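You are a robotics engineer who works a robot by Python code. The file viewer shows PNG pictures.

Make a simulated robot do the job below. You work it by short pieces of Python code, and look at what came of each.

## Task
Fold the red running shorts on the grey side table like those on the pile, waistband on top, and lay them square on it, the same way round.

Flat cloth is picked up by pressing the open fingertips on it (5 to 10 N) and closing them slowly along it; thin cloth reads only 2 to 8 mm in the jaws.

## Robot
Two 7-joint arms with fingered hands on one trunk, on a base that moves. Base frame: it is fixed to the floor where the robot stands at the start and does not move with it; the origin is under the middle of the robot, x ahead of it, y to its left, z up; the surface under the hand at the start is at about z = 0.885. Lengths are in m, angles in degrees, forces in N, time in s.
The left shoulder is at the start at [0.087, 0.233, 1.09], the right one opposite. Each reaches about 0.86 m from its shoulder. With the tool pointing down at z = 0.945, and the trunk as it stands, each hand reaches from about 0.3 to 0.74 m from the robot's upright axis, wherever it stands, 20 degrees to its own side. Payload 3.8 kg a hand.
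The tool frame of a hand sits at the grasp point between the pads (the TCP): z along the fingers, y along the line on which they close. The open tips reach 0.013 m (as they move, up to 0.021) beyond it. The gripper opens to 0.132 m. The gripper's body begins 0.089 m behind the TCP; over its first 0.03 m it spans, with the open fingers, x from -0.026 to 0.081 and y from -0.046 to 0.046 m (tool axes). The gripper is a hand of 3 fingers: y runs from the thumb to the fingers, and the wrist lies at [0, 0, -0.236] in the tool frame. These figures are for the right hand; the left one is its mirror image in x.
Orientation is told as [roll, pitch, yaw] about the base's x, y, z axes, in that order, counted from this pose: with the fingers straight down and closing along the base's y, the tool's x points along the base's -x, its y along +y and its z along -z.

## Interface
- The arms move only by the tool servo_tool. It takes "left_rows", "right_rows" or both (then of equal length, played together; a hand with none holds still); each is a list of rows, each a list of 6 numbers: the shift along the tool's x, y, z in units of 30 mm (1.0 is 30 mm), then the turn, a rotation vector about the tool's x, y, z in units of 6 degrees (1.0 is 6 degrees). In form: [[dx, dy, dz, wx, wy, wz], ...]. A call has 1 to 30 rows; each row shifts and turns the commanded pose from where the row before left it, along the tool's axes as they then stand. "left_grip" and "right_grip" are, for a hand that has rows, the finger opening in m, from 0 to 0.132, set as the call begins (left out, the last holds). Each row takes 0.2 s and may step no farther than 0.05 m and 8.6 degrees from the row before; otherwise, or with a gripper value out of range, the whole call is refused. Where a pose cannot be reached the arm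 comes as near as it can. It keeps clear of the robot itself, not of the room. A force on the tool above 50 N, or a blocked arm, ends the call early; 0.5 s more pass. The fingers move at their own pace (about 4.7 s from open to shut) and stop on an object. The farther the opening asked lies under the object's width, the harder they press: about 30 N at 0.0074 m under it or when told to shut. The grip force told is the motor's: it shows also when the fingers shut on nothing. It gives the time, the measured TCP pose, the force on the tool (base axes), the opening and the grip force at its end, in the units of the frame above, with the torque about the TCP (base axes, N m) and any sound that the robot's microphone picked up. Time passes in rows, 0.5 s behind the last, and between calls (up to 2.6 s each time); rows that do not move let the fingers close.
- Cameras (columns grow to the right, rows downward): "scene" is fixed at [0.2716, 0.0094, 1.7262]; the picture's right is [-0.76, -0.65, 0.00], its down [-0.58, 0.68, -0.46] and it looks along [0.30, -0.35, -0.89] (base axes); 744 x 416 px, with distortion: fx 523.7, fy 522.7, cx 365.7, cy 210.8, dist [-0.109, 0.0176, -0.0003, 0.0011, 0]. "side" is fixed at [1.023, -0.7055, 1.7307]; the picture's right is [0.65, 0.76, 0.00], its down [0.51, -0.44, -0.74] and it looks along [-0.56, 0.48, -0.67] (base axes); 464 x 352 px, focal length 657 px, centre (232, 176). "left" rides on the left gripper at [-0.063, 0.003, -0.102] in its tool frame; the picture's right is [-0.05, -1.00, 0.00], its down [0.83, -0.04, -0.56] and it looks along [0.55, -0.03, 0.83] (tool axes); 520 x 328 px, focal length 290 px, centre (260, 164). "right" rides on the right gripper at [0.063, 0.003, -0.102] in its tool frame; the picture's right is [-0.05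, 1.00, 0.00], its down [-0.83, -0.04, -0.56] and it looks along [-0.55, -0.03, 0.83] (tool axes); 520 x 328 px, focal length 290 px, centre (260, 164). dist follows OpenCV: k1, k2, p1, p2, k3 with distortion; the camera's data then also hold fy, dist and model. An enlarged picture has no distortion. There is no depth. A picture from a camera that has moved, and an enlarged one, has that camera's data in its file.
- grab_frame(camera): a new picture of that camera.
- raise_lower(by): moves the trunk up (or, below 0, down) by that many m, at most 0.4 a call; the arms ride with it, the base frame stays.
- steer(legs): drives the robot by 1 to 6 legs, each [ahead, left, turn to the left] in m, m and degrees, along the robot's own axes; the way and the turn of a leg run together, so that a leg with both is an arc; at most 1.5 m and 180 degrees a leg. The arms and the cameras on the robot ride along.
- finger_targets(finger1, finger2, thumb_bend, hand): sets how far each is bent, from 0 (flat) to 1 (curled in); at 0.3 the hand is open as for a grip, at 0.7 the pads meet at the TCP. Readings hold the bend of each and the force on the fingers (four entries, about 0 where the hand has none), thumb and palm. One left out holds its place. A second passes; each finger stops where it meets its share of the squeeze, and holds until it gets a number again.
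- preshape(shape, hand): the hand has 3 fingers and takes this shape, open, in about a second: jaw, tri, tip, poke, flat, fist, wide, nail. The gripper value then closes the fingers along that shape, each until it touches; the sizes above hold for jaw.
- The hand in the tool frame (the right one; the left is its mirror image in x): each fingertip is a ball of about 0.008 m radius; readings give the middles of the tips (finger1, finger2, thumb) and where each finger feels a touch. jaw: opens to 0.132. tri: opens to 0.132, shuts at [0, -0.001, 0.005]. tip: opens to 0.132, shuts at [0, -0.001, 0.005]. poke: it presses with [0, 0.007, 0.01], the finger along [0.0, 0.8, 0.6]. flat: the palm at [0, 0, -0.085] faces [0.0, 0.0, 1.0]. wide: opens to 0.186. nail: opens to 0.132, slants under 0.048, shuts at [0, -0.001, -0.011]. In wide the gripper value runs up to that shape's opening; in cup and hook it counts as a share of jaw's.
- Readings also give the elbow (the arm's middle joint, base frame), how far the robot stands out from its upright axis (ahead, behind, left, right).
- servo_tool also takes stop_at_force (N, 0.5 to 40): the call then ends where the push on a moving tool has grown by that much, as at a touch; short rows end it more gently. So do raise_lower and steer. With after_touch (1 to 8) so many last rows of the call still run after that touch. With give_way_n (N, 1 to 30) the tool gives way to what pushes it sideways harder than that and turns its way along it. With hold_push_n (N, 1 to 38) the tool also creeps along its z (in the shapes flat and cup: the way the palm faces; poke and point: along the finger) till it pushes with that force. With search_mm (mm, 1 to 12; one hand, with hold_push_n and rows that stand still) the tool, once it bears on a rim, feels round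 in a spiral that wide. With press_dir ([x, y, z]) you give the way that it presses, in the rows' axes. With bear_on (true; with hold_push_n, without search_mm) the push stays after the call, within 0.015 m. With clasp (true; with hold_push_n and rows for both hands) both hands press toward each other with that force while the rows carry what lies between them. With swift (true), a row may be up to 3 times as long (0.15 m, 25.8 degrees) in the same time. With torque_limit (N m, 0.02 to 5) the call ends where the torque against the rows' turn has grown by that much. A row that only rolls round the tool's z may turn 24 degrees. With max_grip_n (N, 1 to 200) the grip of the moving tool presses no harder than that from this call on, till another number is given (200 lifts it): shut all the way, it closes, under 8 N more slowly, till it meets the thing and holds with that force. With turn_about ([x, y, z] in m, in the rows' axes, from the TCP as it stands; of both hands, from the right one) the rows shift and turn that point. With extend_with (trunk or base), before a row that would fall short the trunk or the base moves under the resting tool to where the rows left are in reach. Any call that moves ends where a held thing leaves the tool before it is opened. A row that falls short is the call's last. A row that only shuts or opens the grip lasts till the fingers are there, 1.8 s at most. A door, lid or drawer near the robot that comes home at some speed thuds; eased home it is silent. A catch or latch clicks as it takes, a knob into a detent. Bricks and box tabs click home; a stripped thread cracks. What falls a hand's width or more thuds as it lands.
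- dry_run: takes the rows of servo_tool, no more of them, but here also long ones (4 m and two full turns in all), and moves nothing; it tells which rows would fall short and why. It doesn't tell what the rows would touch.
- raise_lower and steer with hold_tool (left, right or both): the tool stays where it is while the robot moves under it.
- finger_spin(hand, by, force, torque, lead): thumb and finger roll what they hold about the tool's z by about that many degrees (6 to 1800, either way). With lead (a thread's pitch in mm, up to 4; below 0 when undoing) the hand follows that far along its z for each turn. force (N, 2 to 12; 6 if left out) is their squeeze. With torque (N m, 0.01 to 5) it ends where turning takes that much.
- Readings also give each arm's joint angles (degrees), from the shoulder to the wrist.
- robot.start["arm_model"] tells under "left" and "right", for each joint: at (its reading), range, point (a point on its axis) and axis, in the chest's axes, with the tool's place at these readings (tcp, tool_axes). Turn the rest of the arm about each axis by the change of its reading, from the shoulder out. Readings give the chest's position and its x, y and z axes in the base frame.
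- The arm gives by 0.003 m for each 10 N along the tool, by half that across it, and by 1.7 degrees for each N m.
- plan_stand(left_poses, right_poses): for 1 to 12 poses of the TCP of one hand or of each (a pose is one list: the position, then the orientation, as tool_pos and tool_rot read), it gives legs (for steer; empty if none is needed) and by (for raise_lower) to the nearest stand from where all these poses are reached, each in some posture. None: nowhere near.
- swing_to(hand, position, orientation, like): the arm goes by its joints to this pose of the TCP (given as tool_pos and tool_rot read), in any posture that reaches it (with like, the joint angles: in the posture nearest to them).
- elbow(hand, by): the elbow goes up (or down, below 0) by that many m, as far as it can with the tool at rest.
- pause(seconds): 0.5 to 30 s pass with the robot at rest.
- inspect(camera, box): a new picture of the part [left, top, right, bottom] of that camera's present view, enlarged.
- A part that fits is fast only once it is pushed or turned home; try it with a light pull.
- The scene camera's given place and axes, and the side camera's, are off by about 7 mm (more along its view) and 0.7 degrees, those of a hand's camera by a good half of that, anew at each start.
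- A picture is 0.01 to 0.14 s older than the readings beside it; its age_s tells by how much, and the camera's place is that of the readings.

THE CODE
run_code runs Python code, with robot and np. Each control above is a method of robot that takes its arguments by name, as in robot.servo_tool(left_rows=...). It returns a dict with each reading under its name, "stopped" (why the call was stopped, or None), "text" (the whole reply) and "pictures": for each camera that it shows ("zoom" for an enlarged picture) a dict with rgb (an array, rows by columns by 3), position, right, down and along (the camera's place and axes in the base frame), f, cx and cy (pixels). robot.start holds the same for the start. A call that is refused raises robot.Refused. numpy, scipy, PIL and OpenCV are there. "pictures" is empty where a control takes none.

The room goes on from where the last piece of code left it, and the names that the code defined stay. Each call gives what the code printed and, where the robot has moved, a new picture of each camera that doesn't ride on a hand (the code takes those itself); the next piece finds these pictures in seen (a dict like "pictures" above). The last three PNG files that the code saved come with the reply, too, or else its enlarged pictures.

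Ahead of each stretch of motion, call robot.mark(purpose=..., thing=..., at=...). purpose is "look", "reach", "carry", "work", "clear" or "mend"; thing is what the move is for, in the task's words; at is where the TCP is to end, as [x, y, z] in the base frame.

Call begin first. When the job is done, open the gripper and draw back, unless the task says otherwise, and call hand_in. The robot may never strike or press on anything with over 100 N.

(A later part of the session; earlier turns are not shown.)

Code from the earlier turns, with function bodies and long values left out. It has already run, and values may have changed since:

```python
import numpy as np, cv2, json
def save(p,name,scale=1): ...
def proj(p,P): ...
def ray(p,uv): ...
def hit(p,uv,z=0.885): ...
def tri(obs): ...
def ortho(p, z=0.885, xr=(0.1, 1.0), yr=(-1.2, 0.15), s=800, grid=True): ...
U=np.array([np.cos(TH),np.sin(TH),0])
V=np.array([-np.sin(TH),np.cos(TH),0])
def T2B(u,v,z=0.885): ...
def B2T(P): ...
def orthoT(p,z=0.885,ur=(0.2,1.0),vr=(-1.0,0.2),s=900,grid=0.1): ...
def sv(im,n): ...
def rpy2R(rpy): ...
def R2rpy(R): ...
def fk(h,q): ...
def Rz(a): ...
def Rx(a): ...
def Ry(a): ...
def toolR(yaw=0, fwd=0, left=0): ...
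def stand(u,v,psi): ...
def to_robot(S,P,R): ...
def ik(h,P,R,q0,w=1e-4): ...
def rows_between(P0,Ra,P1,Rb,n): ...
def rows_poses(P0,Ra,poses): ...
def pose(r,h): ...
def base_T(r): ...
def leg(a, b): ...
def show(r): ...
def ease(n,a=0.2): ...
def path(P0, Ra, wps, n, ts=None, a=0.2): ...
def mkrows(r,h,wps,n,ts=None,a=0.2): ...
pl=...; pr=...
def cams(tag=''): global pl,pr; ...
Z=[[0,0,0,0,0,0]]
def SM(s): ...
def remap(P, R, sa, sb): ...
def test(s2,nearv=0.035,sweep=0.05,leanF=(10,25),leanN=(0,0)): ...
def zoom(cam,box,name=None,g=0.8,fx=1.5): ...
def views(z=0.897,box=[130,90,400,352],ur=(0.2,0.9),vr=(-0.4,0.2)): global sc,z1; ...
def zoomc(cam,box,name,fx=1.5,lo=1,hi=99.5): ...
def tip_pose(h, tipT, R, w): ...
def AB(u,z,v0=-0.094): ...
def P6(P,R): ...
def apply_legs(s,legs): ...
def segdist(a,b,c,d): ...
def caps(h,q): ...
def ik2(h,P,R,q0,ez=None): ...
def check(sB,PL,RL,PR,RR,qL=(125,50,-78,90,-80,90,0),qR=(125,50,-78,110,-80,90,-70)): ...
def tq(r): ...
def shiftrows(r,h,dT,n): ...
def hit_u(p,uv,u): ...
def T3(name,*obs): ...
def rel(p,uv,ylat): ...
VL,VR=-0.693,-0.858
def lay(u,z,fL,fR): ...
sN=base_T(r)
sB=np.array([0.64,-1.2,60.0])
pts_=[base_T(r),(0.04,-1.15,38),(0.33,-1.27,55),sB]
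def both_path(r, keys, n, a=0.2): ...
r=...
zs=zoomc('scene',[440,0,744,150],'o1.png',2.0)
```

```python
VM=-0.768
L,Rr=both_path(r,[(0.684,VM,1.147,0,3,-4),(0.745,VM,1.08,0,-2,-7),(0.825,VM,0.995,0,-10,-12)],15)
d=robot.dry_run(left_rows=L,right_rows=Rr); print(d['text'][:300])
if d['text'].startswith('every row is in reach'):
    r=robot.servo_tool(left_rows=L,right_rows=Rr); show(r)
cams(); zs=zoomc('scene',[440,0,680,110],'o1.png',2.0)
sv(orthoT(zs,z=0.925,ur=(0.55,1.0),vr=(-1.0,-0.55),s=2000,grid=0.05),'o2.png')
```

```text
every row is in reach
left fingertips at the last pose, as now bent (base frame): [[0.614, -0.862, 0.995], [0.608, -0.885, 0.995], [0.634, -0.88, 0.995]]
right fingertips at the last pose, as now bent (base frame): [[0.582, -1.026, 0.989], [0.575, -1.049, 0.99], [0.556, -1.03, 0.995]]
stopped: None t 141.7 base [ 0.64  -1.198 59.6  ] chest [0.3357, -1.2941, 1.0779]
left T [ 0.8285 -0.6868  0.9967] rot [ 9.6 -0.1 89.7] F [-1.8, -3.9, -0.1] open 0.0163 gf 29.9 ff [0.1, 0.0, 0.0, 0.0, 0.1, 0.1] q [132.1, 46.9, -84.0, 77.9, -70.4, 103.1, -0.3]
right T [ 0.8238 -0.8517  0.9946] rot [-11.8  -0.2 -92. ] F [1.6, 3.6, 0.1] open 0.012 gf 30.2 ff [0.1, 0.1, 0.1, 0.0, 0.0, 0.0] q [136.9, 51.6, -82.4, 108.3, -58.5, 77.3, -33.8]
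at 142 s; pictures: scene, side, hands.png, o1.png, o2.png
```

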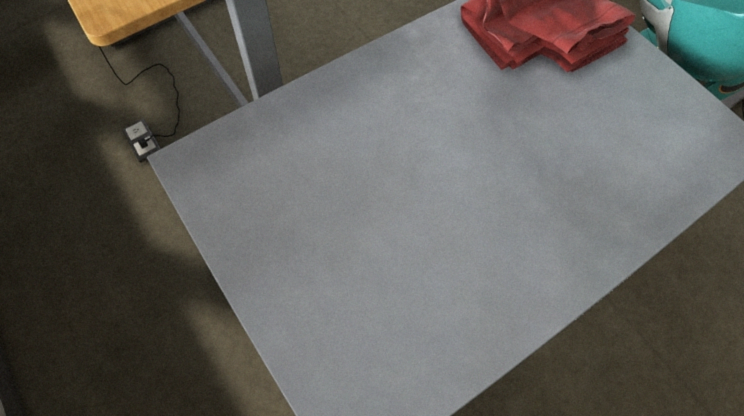

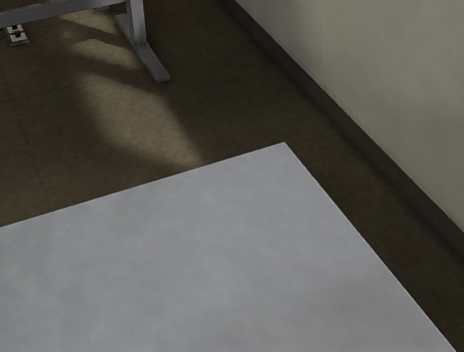

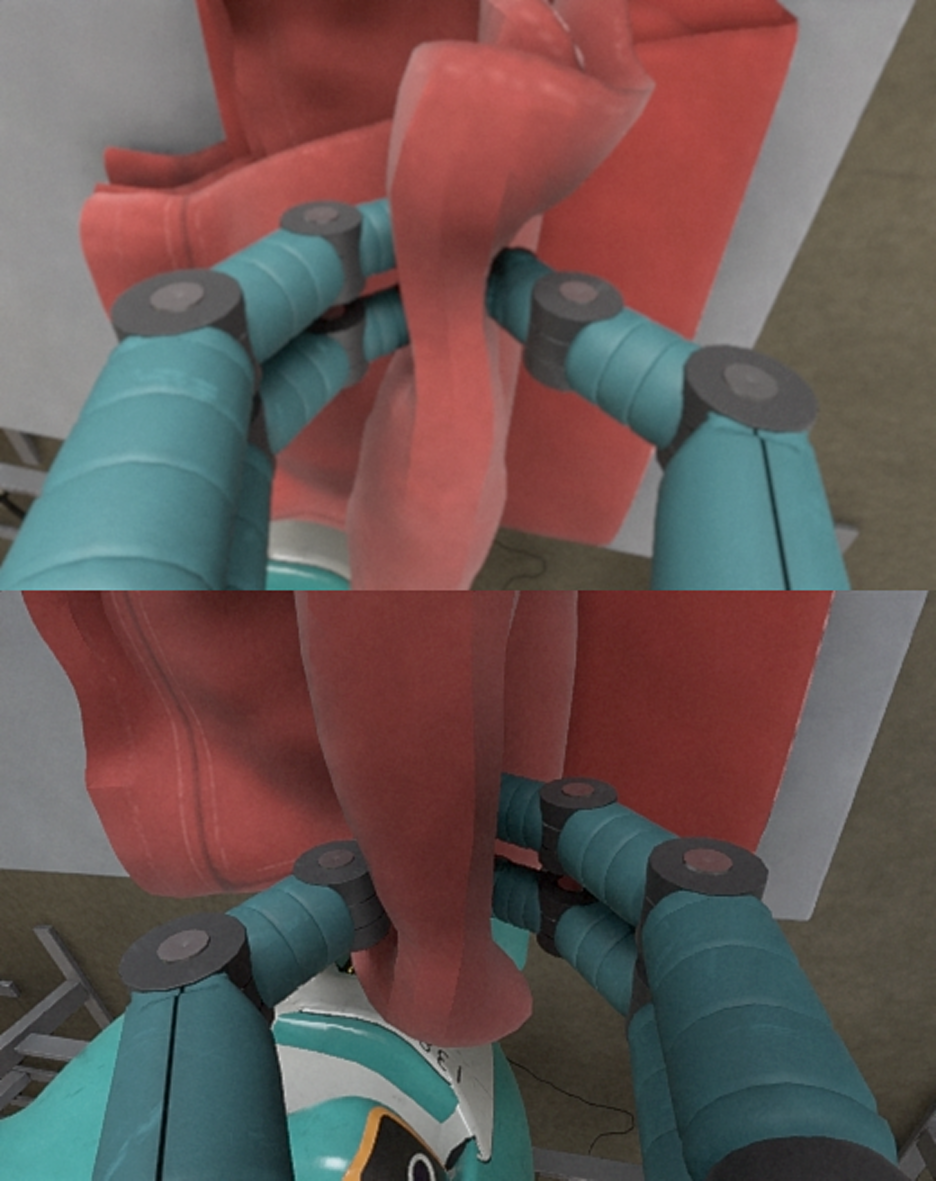

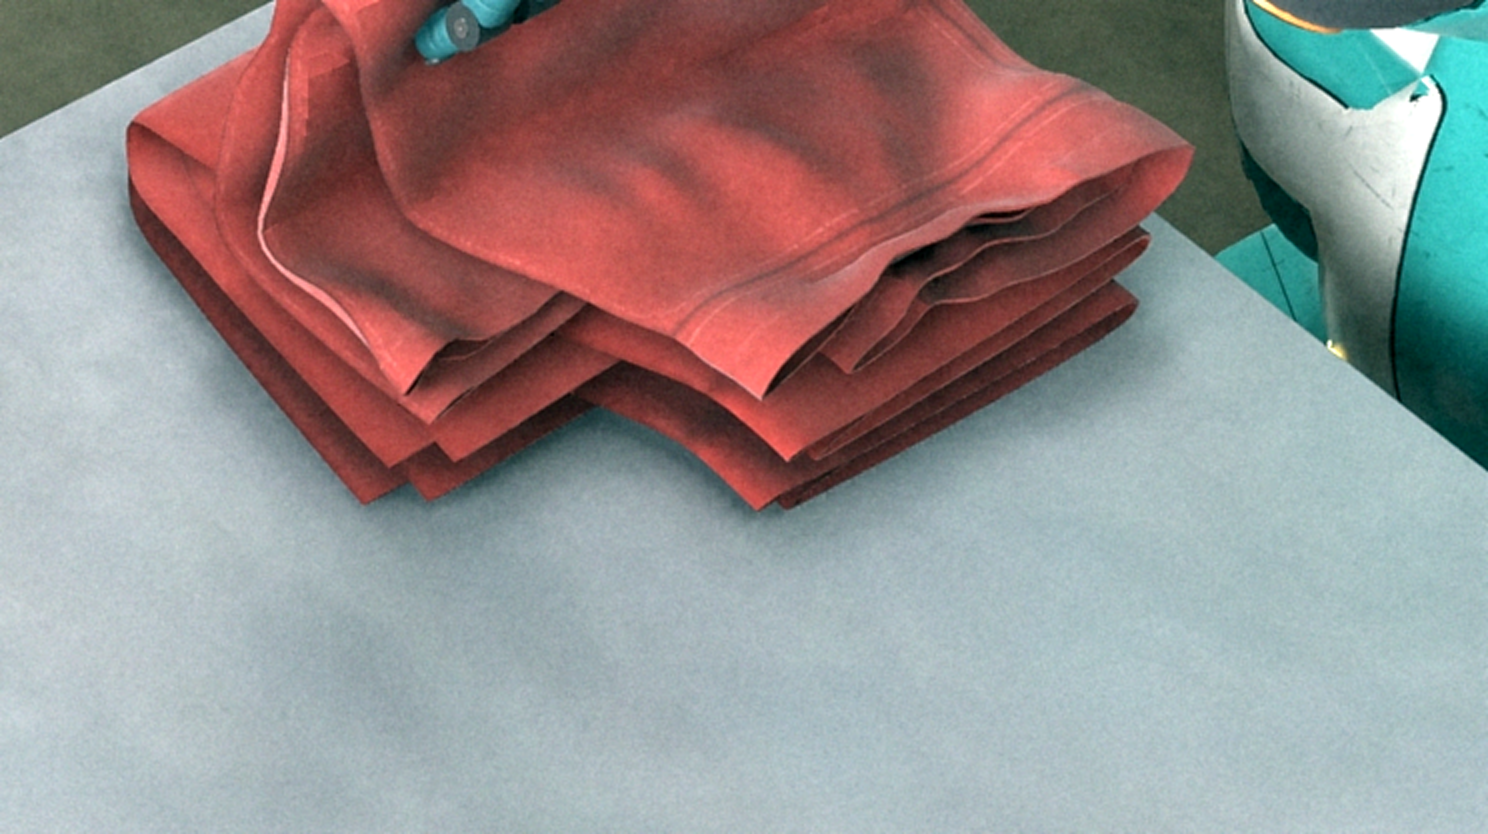

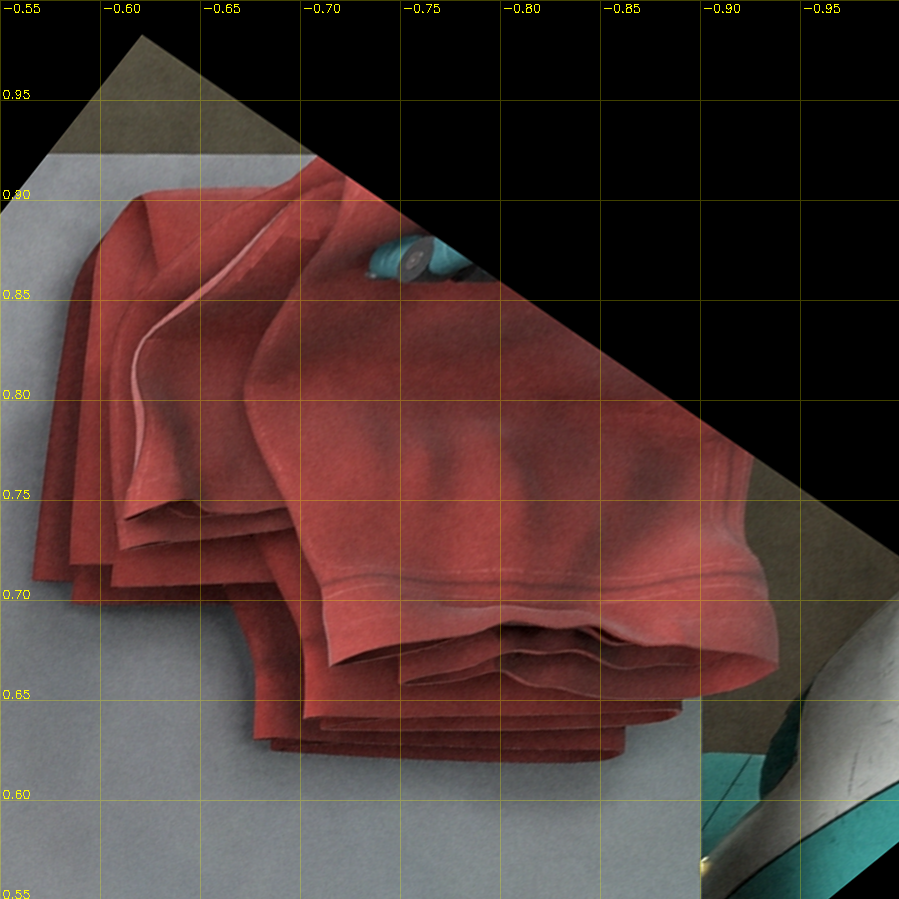

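```python
L=mkrows(r,'left',[(T2B(0.863,-0.688,0.949),toolR(90,-16))],7)
Rr=mkrows(r,'right',[(T2B(0.862,-0.850,0.947),toolR(-92,-16))],7)
d=robot.dry_run(left_rows=L,right_rows=Rr); print(d['text'][:300])
if d['text'].startswith('every row is in reach'):
    r=robot.servo_tool(left_rows=L,right_rows=Rr,stop_at_force=8); show(r)
cams(); zs=zoomc('scene',[440,0,680,110],'o1.png',2.0)
sv(orthoT(zs,z=0.925,ur=(0.55,1.0),vr=(-1.0,-0.55),s=2000,grid=0.05),'o2.png')
```

```text
every row is in reach
left fingertips at the last pose, as now bent (base frame): [[0.647, -0.872, 0.947], [0.64, -0.895, 0.948], [0.665, -0.889, 0.946]]
right fingertips at the last pose, as now bent (base frame): [[0.619, -1.034, 0.941], [0.612, -1.057, 0.942], [0.594, -1.038, 0.949]]
stopped: None t 144.7 base [ 0.64  -1.198 59.6  ] chest [0.3359, -1.2942, 1.0775]
left T [ 0.8625 -0.6871  0.9495] rot [16.  -0.1 90.1] F [-0.1, -1.0, 2.2] open 0.0142 gf 29.5 ff [0.0, 0.0, 0.0, 0.0, 0.1, 0.1] q [130.1, 35.3, -88.7, 65.0, -72.0, 104.2, -3.2]
right T [ 0.862  -0.8501  0.947 ] rot [-15.9  -0.8 -91.8] F [0.8, 0.7, 1.6] open 0.012 gf 30.0 ff [0.1, 0.1, 0.0, 0.1, 0.0, 0.0] q [129.6, 57.3, -84.9, 110.3, -60.9, 72.5, -41.1]
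at 145 s; pictures: scene, side, hands.png, o1.png, o2.png
```

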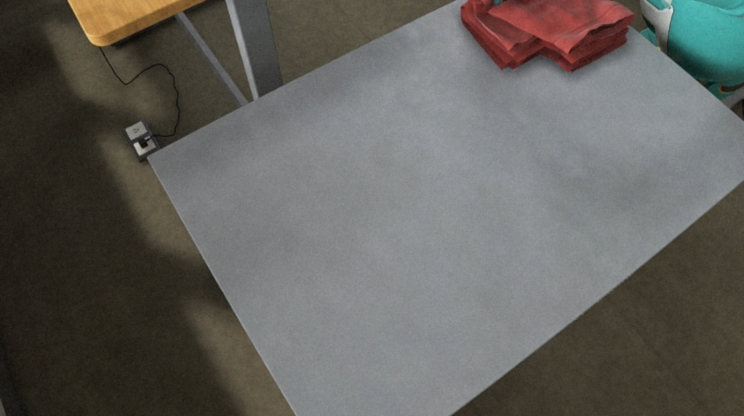

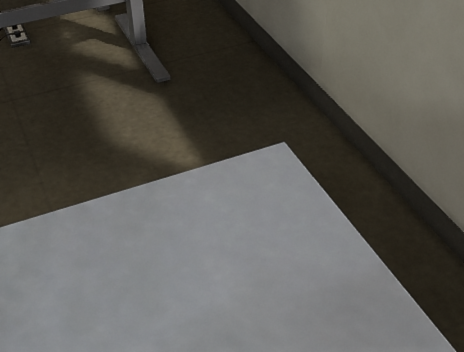

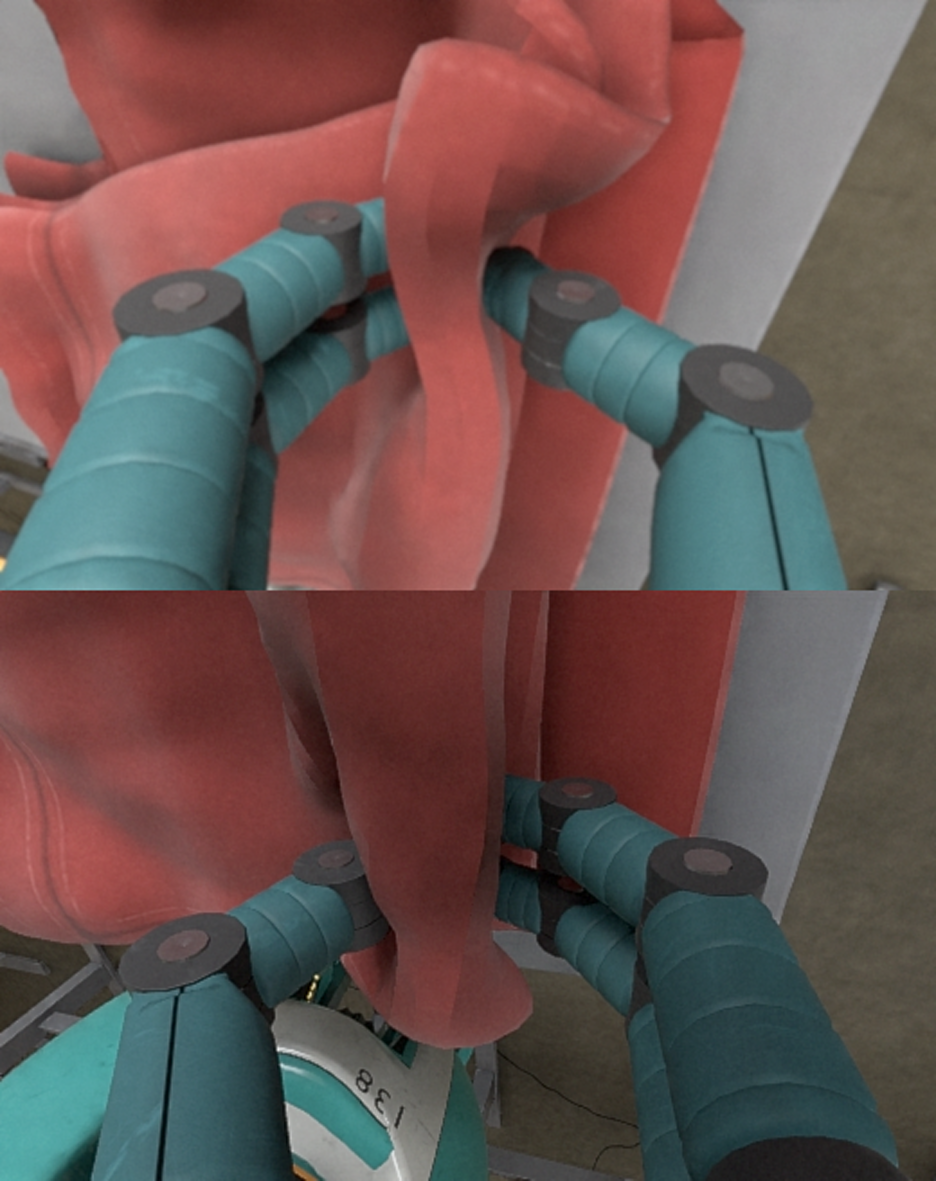

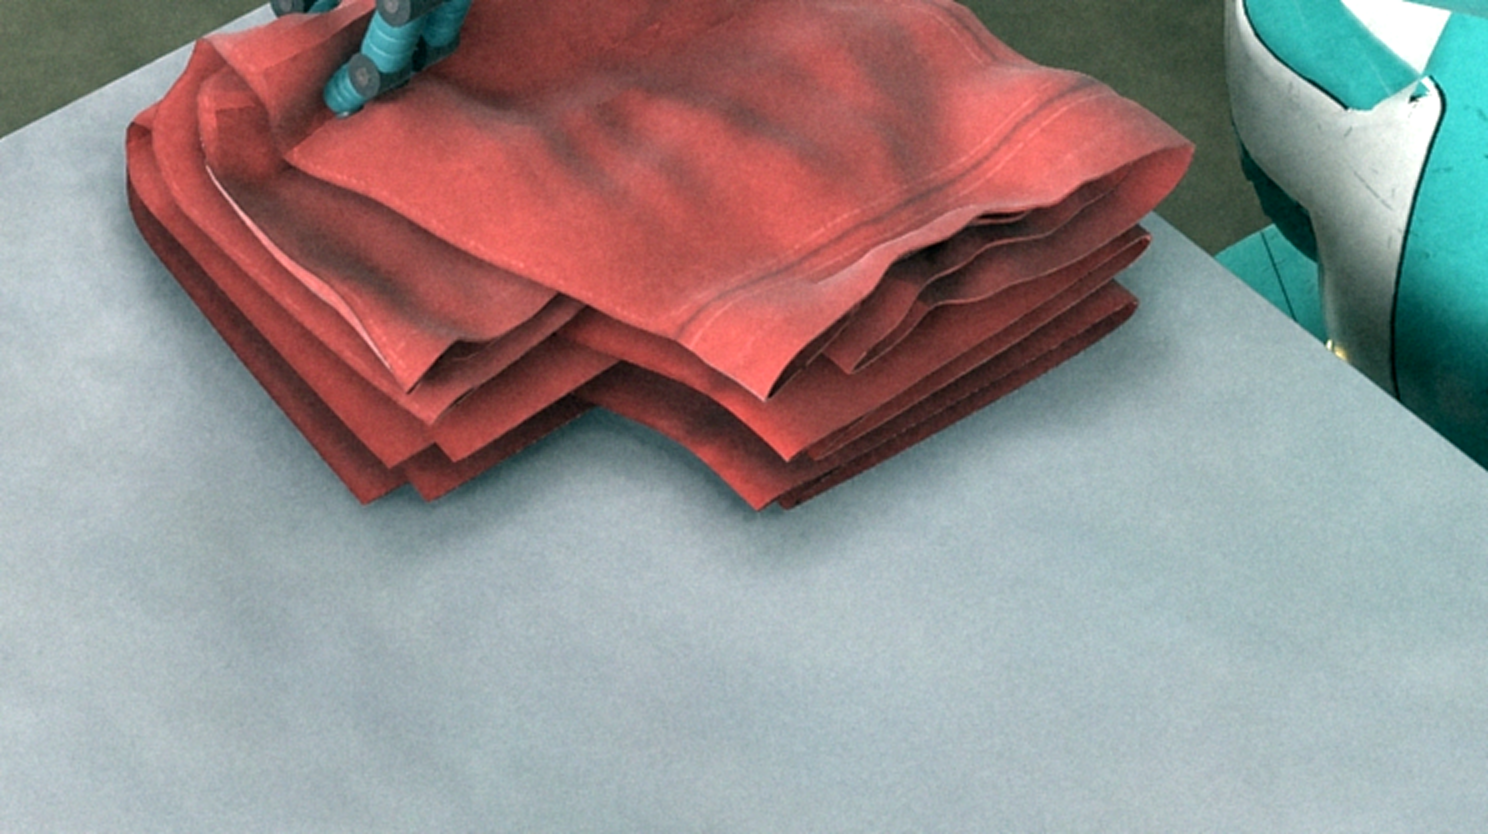

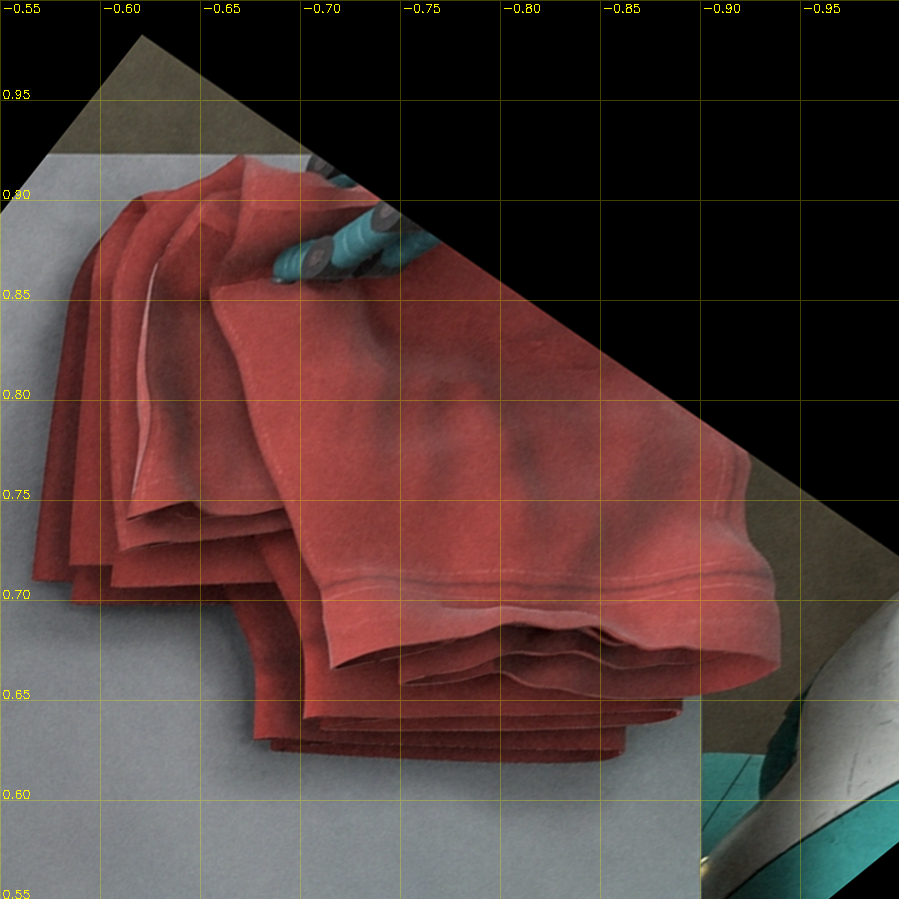

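```python
robot.mark(purpose='clear',thing='folded red running shorts (on the pile)',at=[float(x) for x in T2B(0.884,-0.688,0.945)])
L=mkrows(r,'left',[(T2B(0.883,-0.688,0.9465),toolR(90,-6))],8,a=0.0)+Z*2
Rr=mkrows(r,'right',[(T2B(0.883,-0.850,0.944),toolR(-91,-6))],8,a=0.0)+Z*2
r=robot.servo_tool(left_rows=L,right_rows=Rr,left_grip=0.058,right_grip=0.058); show(r); tq(r)
cams(); zs=zoomc('scene',[440,0,680,110],'o1.png',2.0)
```

```text
stopped: None t 146.9 base [ 0.64  -1.198 59.6  ] chest [0.3358, -1.2939, 1.0774]
left T [ 0.8829 -0.6873  0.9463] rot [ 6.2  0.3 90. ] F [-0.3, 0.3, 0.1] open 0.0283 gf 1.7 ff [0.1, 0.0, 0.0, 0.0, 0.0, 0.0] q [128.6, 39.1, -85.6, 70.3, -73.0, 95.9, -1.3]
right T [ 0.8821 -0.8498  0.9434] rot [ -6.5   0.2 -91.3] F [-0.2, -0.2, -0.2] open 0.0408 gf 0.8 ff [0.1, 0.0, 0.1, 0.0, 0.0, 0.1] q [133.0, 55.6, -87.4, 111.0, -66.1, 76.9, -38.1]
left torque tool [0.052 0.038 0.004] force tool [-0.21  0.38 -0.06]
right torque tool [-0.026  0.019  0.008] force tool [-0.25 -0.11  0.21]
at 147 s; pictures: scene, side, hands.png, o1.png
```

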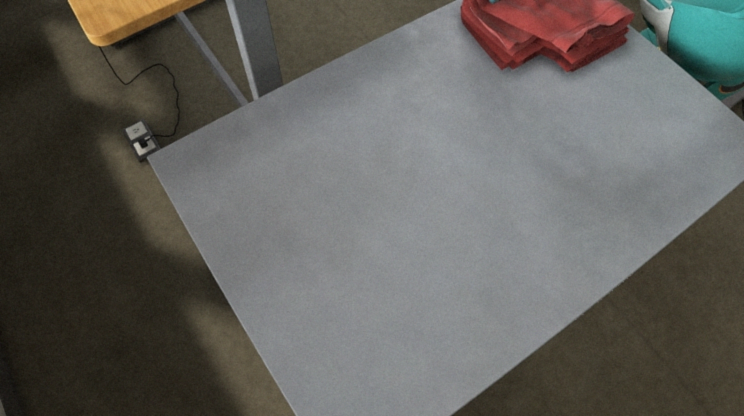

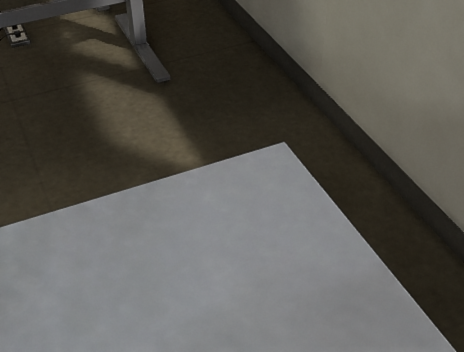

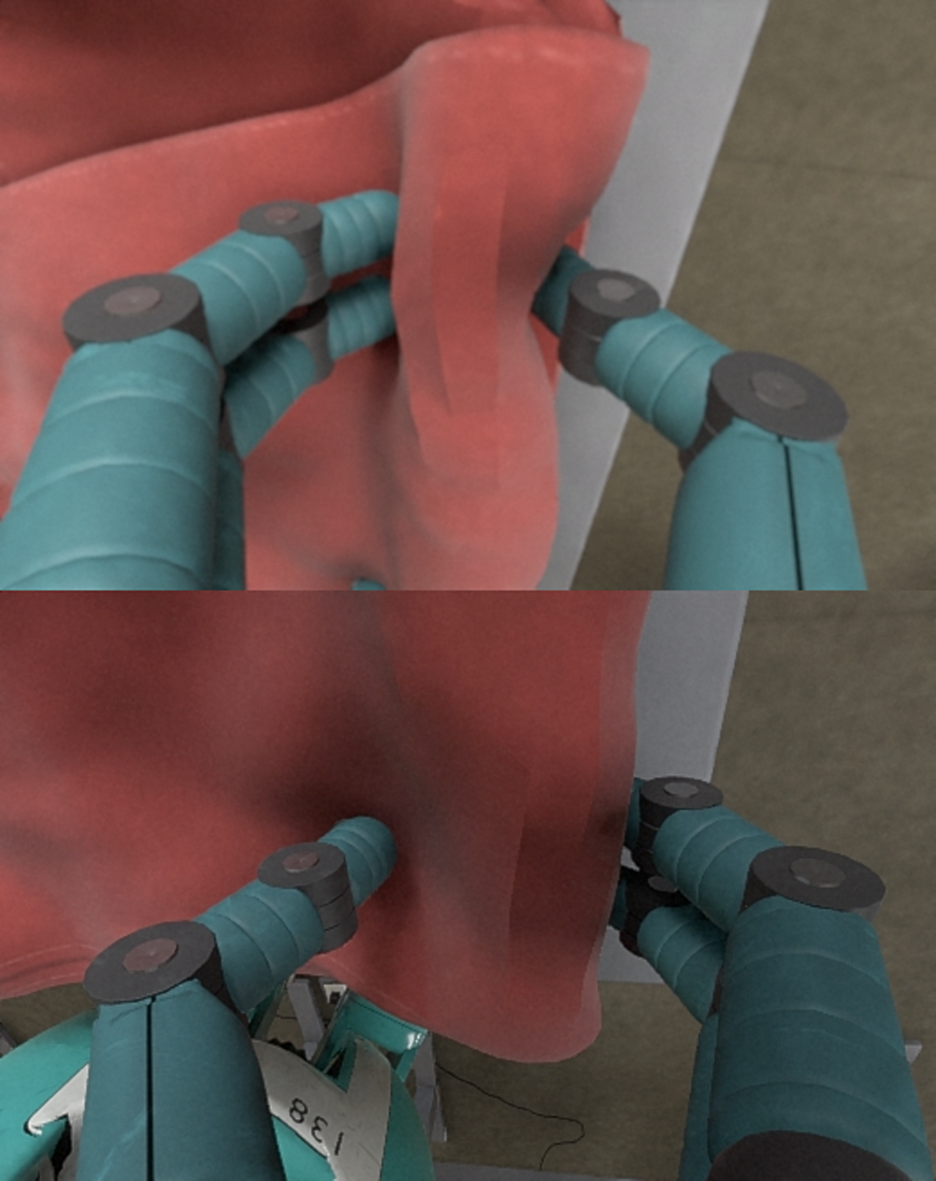

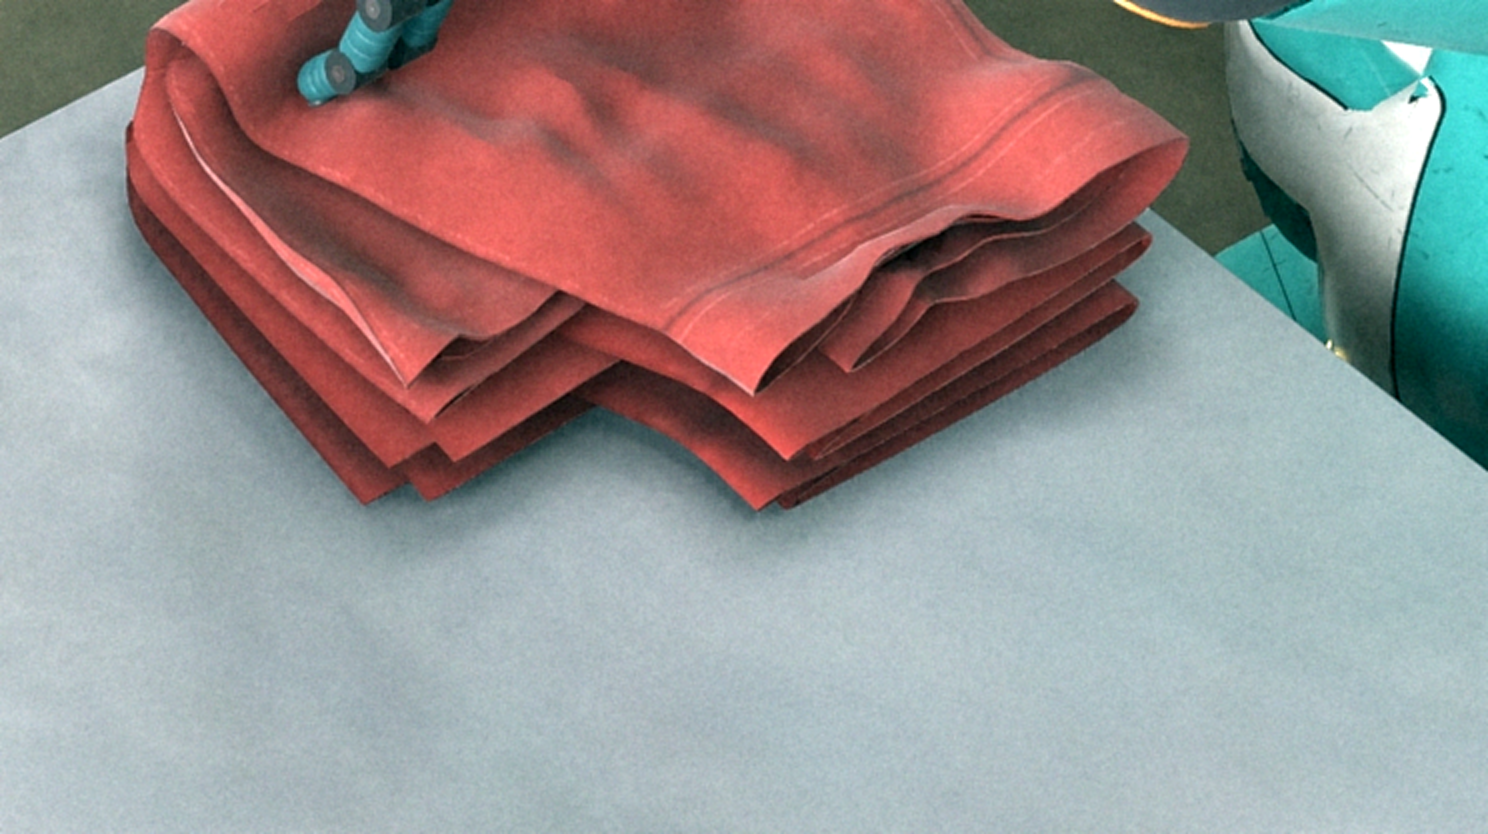

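```python
robot.mark(purpose='clear',thing='folded red running shorts (on the pile)',at=[float(x) for x in T2B(0.905,-0.688,1.03)])
L=mkrows(r,'left',[(T2B(0.910,-0.688,0.947),toolR(90,-6))],12,a=0.0)
Rr=mkrows(r,'right',[(T2B(0.908,-0.850,0.945),toolR(-91,-6))],12,a=0.0)
r=robot.servo_tool(left_rows=L,right_rows=Rr,left_grip=0.10,right_grip=0.10); show(r)
if min(r['left_opening'],r['right_opening'])>0.085:
    L=mkrows(r,'left',[(T2B(0.905,-0.688,1.03),toolR(90,0))],7)
    Rr=mkrows(r,'right',[(T2B(0.905,-0.850,1.03),toolR(-91,0))],7)
    r=robot.servo_tool(left_rows=L,right_rows=Rr); show(r)
cams(); zs=zoomc('scene',[440,0,680,110],'o1.png',2.0)
sv(orthoT(zs,z=0.925,ur=(0.55,1.0),vr=(-1.0,-0.55),s=2000,grid=0.05),'o2.png')
```

```text
stopped: None t 149.7 base [ 0.64  -1.198 59.6  ] chest [0.3359, -1.2941, 1.0774]
left T [ 0.9097 -0.6896  0.9464] rot [ 6.  -0.1 90. ] F [-0.2, 0.3, 0.1] open 0.101 gf 0.1 ff [0.1, 0.0, 0.0, 0.0, 0.1, 0.1] q [129.1, 33.8, -85.6, 63.1, -73.5, 96.4, -3.1]
right T [ 0.9079 -0.8509  0.945 ] rot [ -5.8  -0.4 -91.3] F [0.0, 0.0, -0.2] open 0.0977 gf 0.1 ff [0.1, 0.0, 0.1, 0.0, 0.0, 0.0] q [132.2, 58.3, -87.5, 110.1, -66.0, 78.9, -41.5]
stopped: None t 151.9 base [ 0.64  -1.198 59.6  ] chest [0.3358, -1.2939, 1.0778]
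left T [ 0.9051 -0.6874  1.0301] rot [-0.2  0.  89.9] F [-0.1, 0.3, 0.0] open 0.101 gf 0.1 ff [0.1, 0.0, 0.0, 0.0, 0.0, 0.0] q [134.6, 38.7, -81.0, 63.9, -70.9, 99.2, -4.0]
right T [ 0.9051 -0.8497  1.0304] rot [  0.    0.2 -90.9] F [0.1, -0.2, -0.9] open 0.0977 gf 0.0 ff [0.0, 0.0, 0.0, 0.0, 0.0, 0.1] q [141.8, 55.9, -84.6, 104.1, -60.8, 90.2, -41.5]
at 152 s; pictures: scene, side, hands.png, o1.png, o2.png
```

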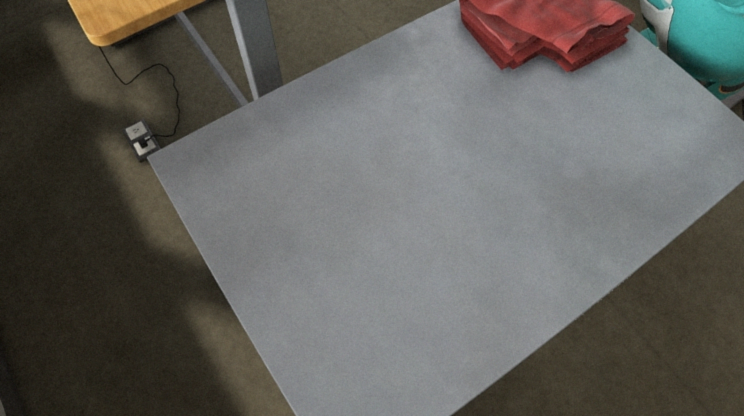

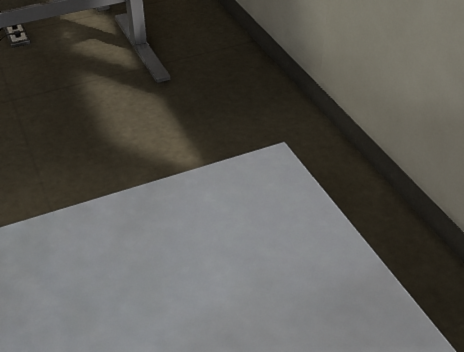

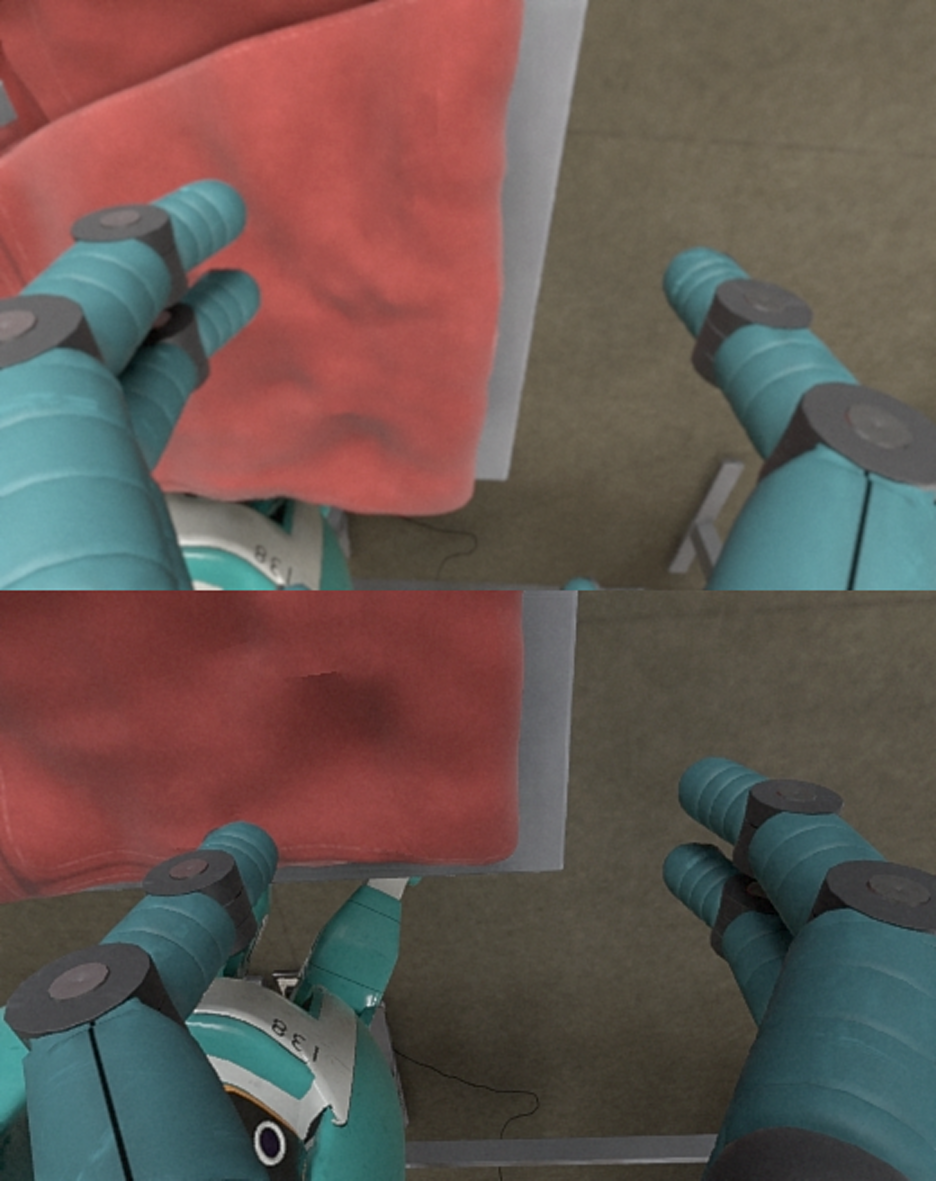

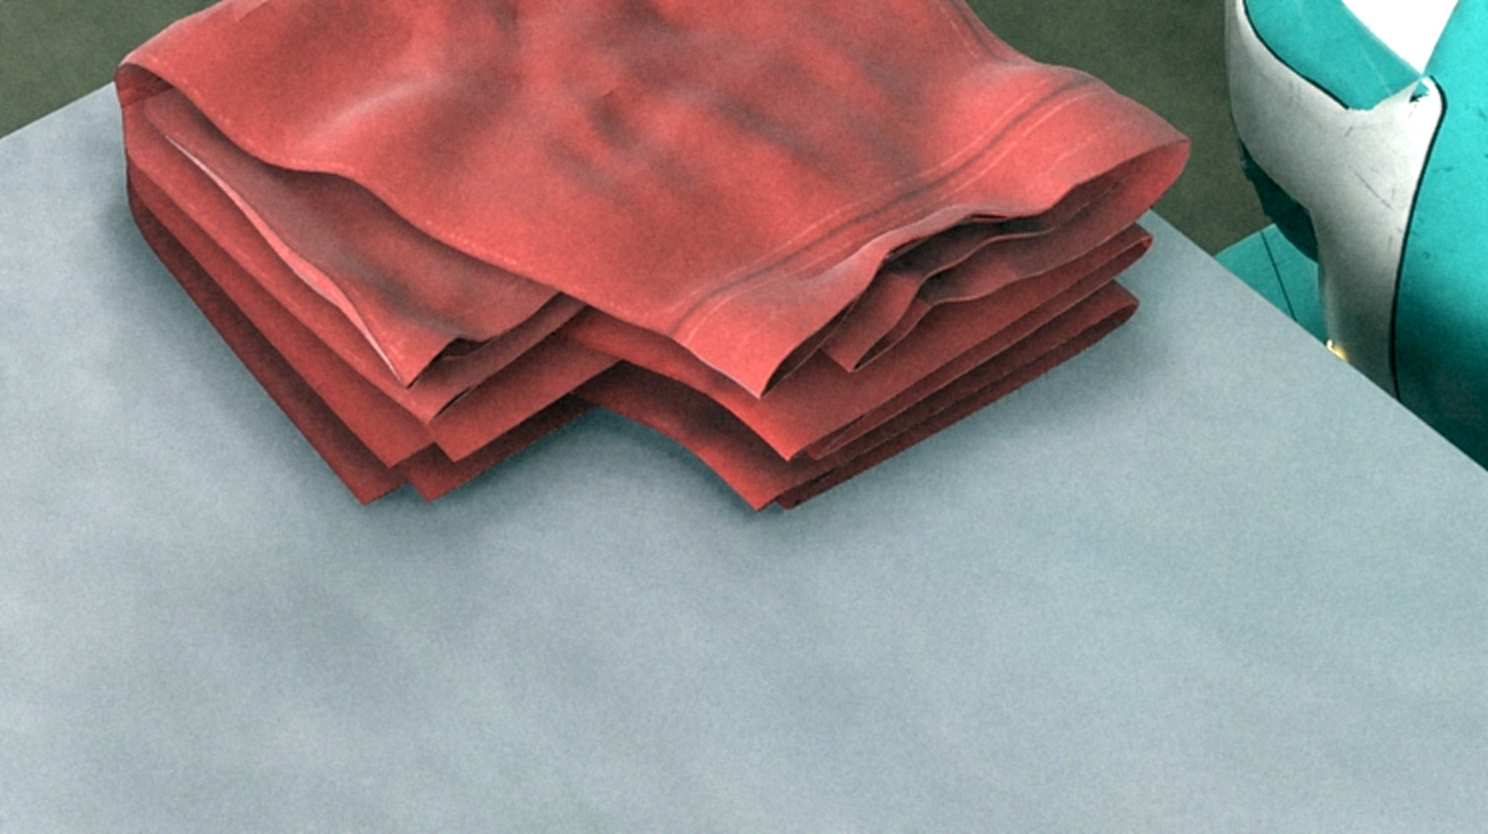

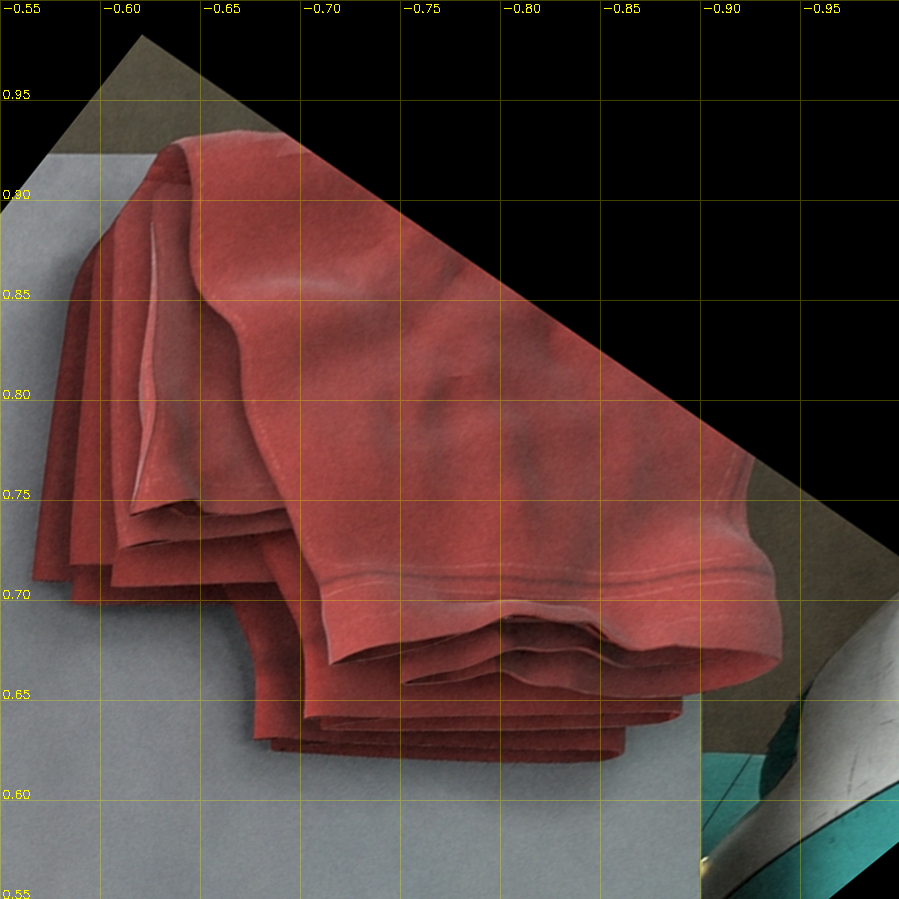

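```python
T3('fold right corner',(pl,462,510,1.8),(pr,512,856-590.4,1.8))
for z in (0.925,0.935,0.945):
    print(z,'L cam fold',[B2T(hit(pl,(x/1.8,y/1.8),z)).round(3)[:2].tolist() for x,y in [(523,5),(503,130),(498,320),(472,495)]],'R cam fold',[B2T(hit(pr,(x/1.8,(y-590.4)/1.8),z)).round(3)[:2].tolist() for x,y in [(522,600),(518,830)]],'right edge',[B2T(hit(pr,(x/1.8,(y-590.4)/1.8),z)).round(3)[:2].tolist() for x,y in [(480,866),(320,862),(60,893)]])
print('table',B2T(hit(pl,(508/1.8,479/1.8))).round(3),B2T(hit(pr,(562/1.8,(869-590.4)/1.8))).round(3))
for nm,px,z in [('band L top',(760,397),0.936),('band R',(1189,150),0.945),('band bottom edge',(1000,298),0.92),('hem outer',(430,423),0.919),('hem inner',(408,388),0.93),('fold L',(117,75),0.937),('PILE band L',(788,460),0.914),('PILE band R',(1151,238),0.913),('PILE hem',(388,467),0.905),('PILE hem2',(452,461),0.909)]:
    print(nm,B2T(hit(zs,(px[0]/2,px[1]/2),z)).round(3))
a=orthoT(pl,z=0.935,ur=(0.62,1.0),vr=(-0.98,-0.58),s=1600,grid=0.05); b=orthoT(pr,z=0.935,ur=(0.62,1.0),vr=(-0.98,-0.58),s=1600,grid=0.05)
sv(np.hstack([a,b]),'o1.png')
```

```text
fold right corner [ 0.9161 -0.8946  0.9506] [[3.6, 0.3], [-5.2, 0.1]]
0.925 L cam fold [[0.923, -0.641], [0.919, -0.684], [0.925, -0.777], [0.92, -0.916]] R cam fold [[0.927, -0.806], [0.924, -0.897]] right edge [[0.906, -0.914], [0.832, -0.907], [0.703, -0.915]]
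0.935 L cam fold [[0.922, -0.64], [0.919, -0.681], [0.924, -0.769], [0.919, -0.902]] R cam fold [[0.926, -0.805], [0.924, -0.891]] right edge [[0.906, -0.908], [0.836, -0.901], [0.713, -0.909]]
0.945 L cam fold [[0.921, -0.639], [0.918, -0.678], [0.923, -0.762], [0.918, -0.888]] R cam fold [[0.926, -0.804], [0.923, -0.886]] right edge [[0.907, -0.902], [0.84, -0.895], [0.723, -0.903]]
table [ 0.949 -0.952  0.885] [ 0.951 -0.944  0.885]
band L top [ 0.662 -0.704  0.936]
band R [ 0.656 -0.911  0.945]
band bottom edge [ 0.655 -0.827  0.92 ]
hem outer [ 0.729 -0.616  0.919]
hem inner [ 0.739 -0.611  0.93 ]
fold L [ 0.915 -0.621  0.937]
PILE band L [ 0.646 -0.713  0.914]
PILE band R [ 0.648 -0.904  0.913]
PILE hem [ 0.729 -0.601  0.905]
PILE hem2 [ 0.716 -0.618  0.909]
at 152 s; pictures: o1.png
```

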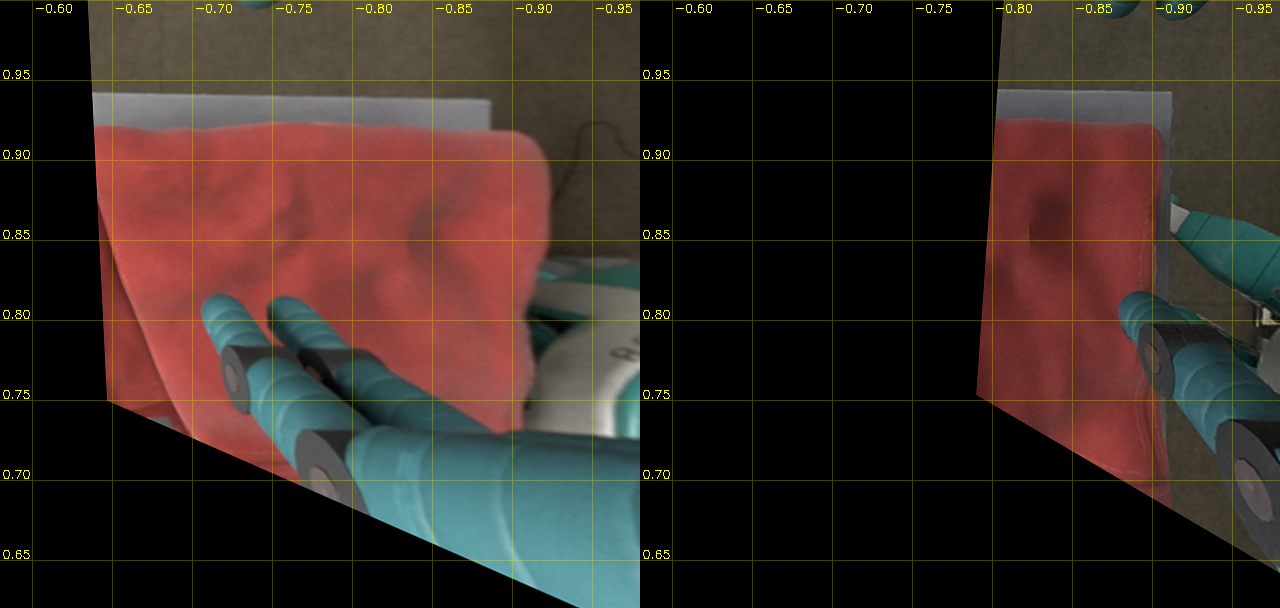

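```python
robot.mark(purpose='clear',thing='folded red running shorts (on the pile)',at=[float(x) for x in T2B(0.74,-0.68,1.14)])
L=mkrows(r,'left',[(T2B(0.86,-0.685,1.095),toolR(90,2)),(T2B(0.74,-0.68,1.14),toolR(90,5))],11)
Rr=mkrows(r,'right',[(T2B(0.925,-0.90,1.085),toolR(-85,0)),(T2B(0.98,-1.0,1.12),toolR(-70,0))],11)
d=robot.dry_run(left_rows=L,right_rows=Rr); print(d['text'][:200])
if d['text'].startswith('every row is in reach'):
    r=robot.servo_tool(left_rows=L,right_rows=Rr,left_grip=0.132,right_grip=0.132); show(r)
cams(); zs=zoomc('scene',[440,0,680,110],'o1.png',2.0)
sv(orthoT(pl,z=0.93,ur=(0.55,1.0),vr=(-1.0,-0.55),s=1800,grid=0.05),'o2.png')
```

```text
every row is in reach
left fingertips at the last pose, as now bent (base frame): [[0.487, -0.822, 1.13], [0.48, -0.845, 1.13], [0.596, -0.864, 1.141]]
right fingertips at the last pose, as now bent (
stopped: None t 154.4 base [ 0.64  -1.198 59.6  ] chest [0.3361, -1.2941, 1.0764]
left T [ 0.7404 -0.6803  1.1403] rot [-4.7 -0.2 90. ] F [0.1, 0.1, -0.1] open 0.1313 gf 0.0 ff [0.0, 0.1, 0.1, 0.1, 0.0, 0.0] q [141.0, 67.7, -74.4, 86.2, -62.6, 108.1, -3.6]
right T [ 0.9805 -0.9998  1.1204] rot [  0.1   0.1 -69.7] F [0.0, -0.1, -0.8] open 0.1303 gf 0.0 ff [0.0, 0.0, 0.0, 0.0, 0.0, 0.0] q [148.4, 82.8, -74.2, 118.1, -47.3, 106.1, -65.7]
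at 154 s; pictures: scene, side, hands.png, o1.png, o2.png
```

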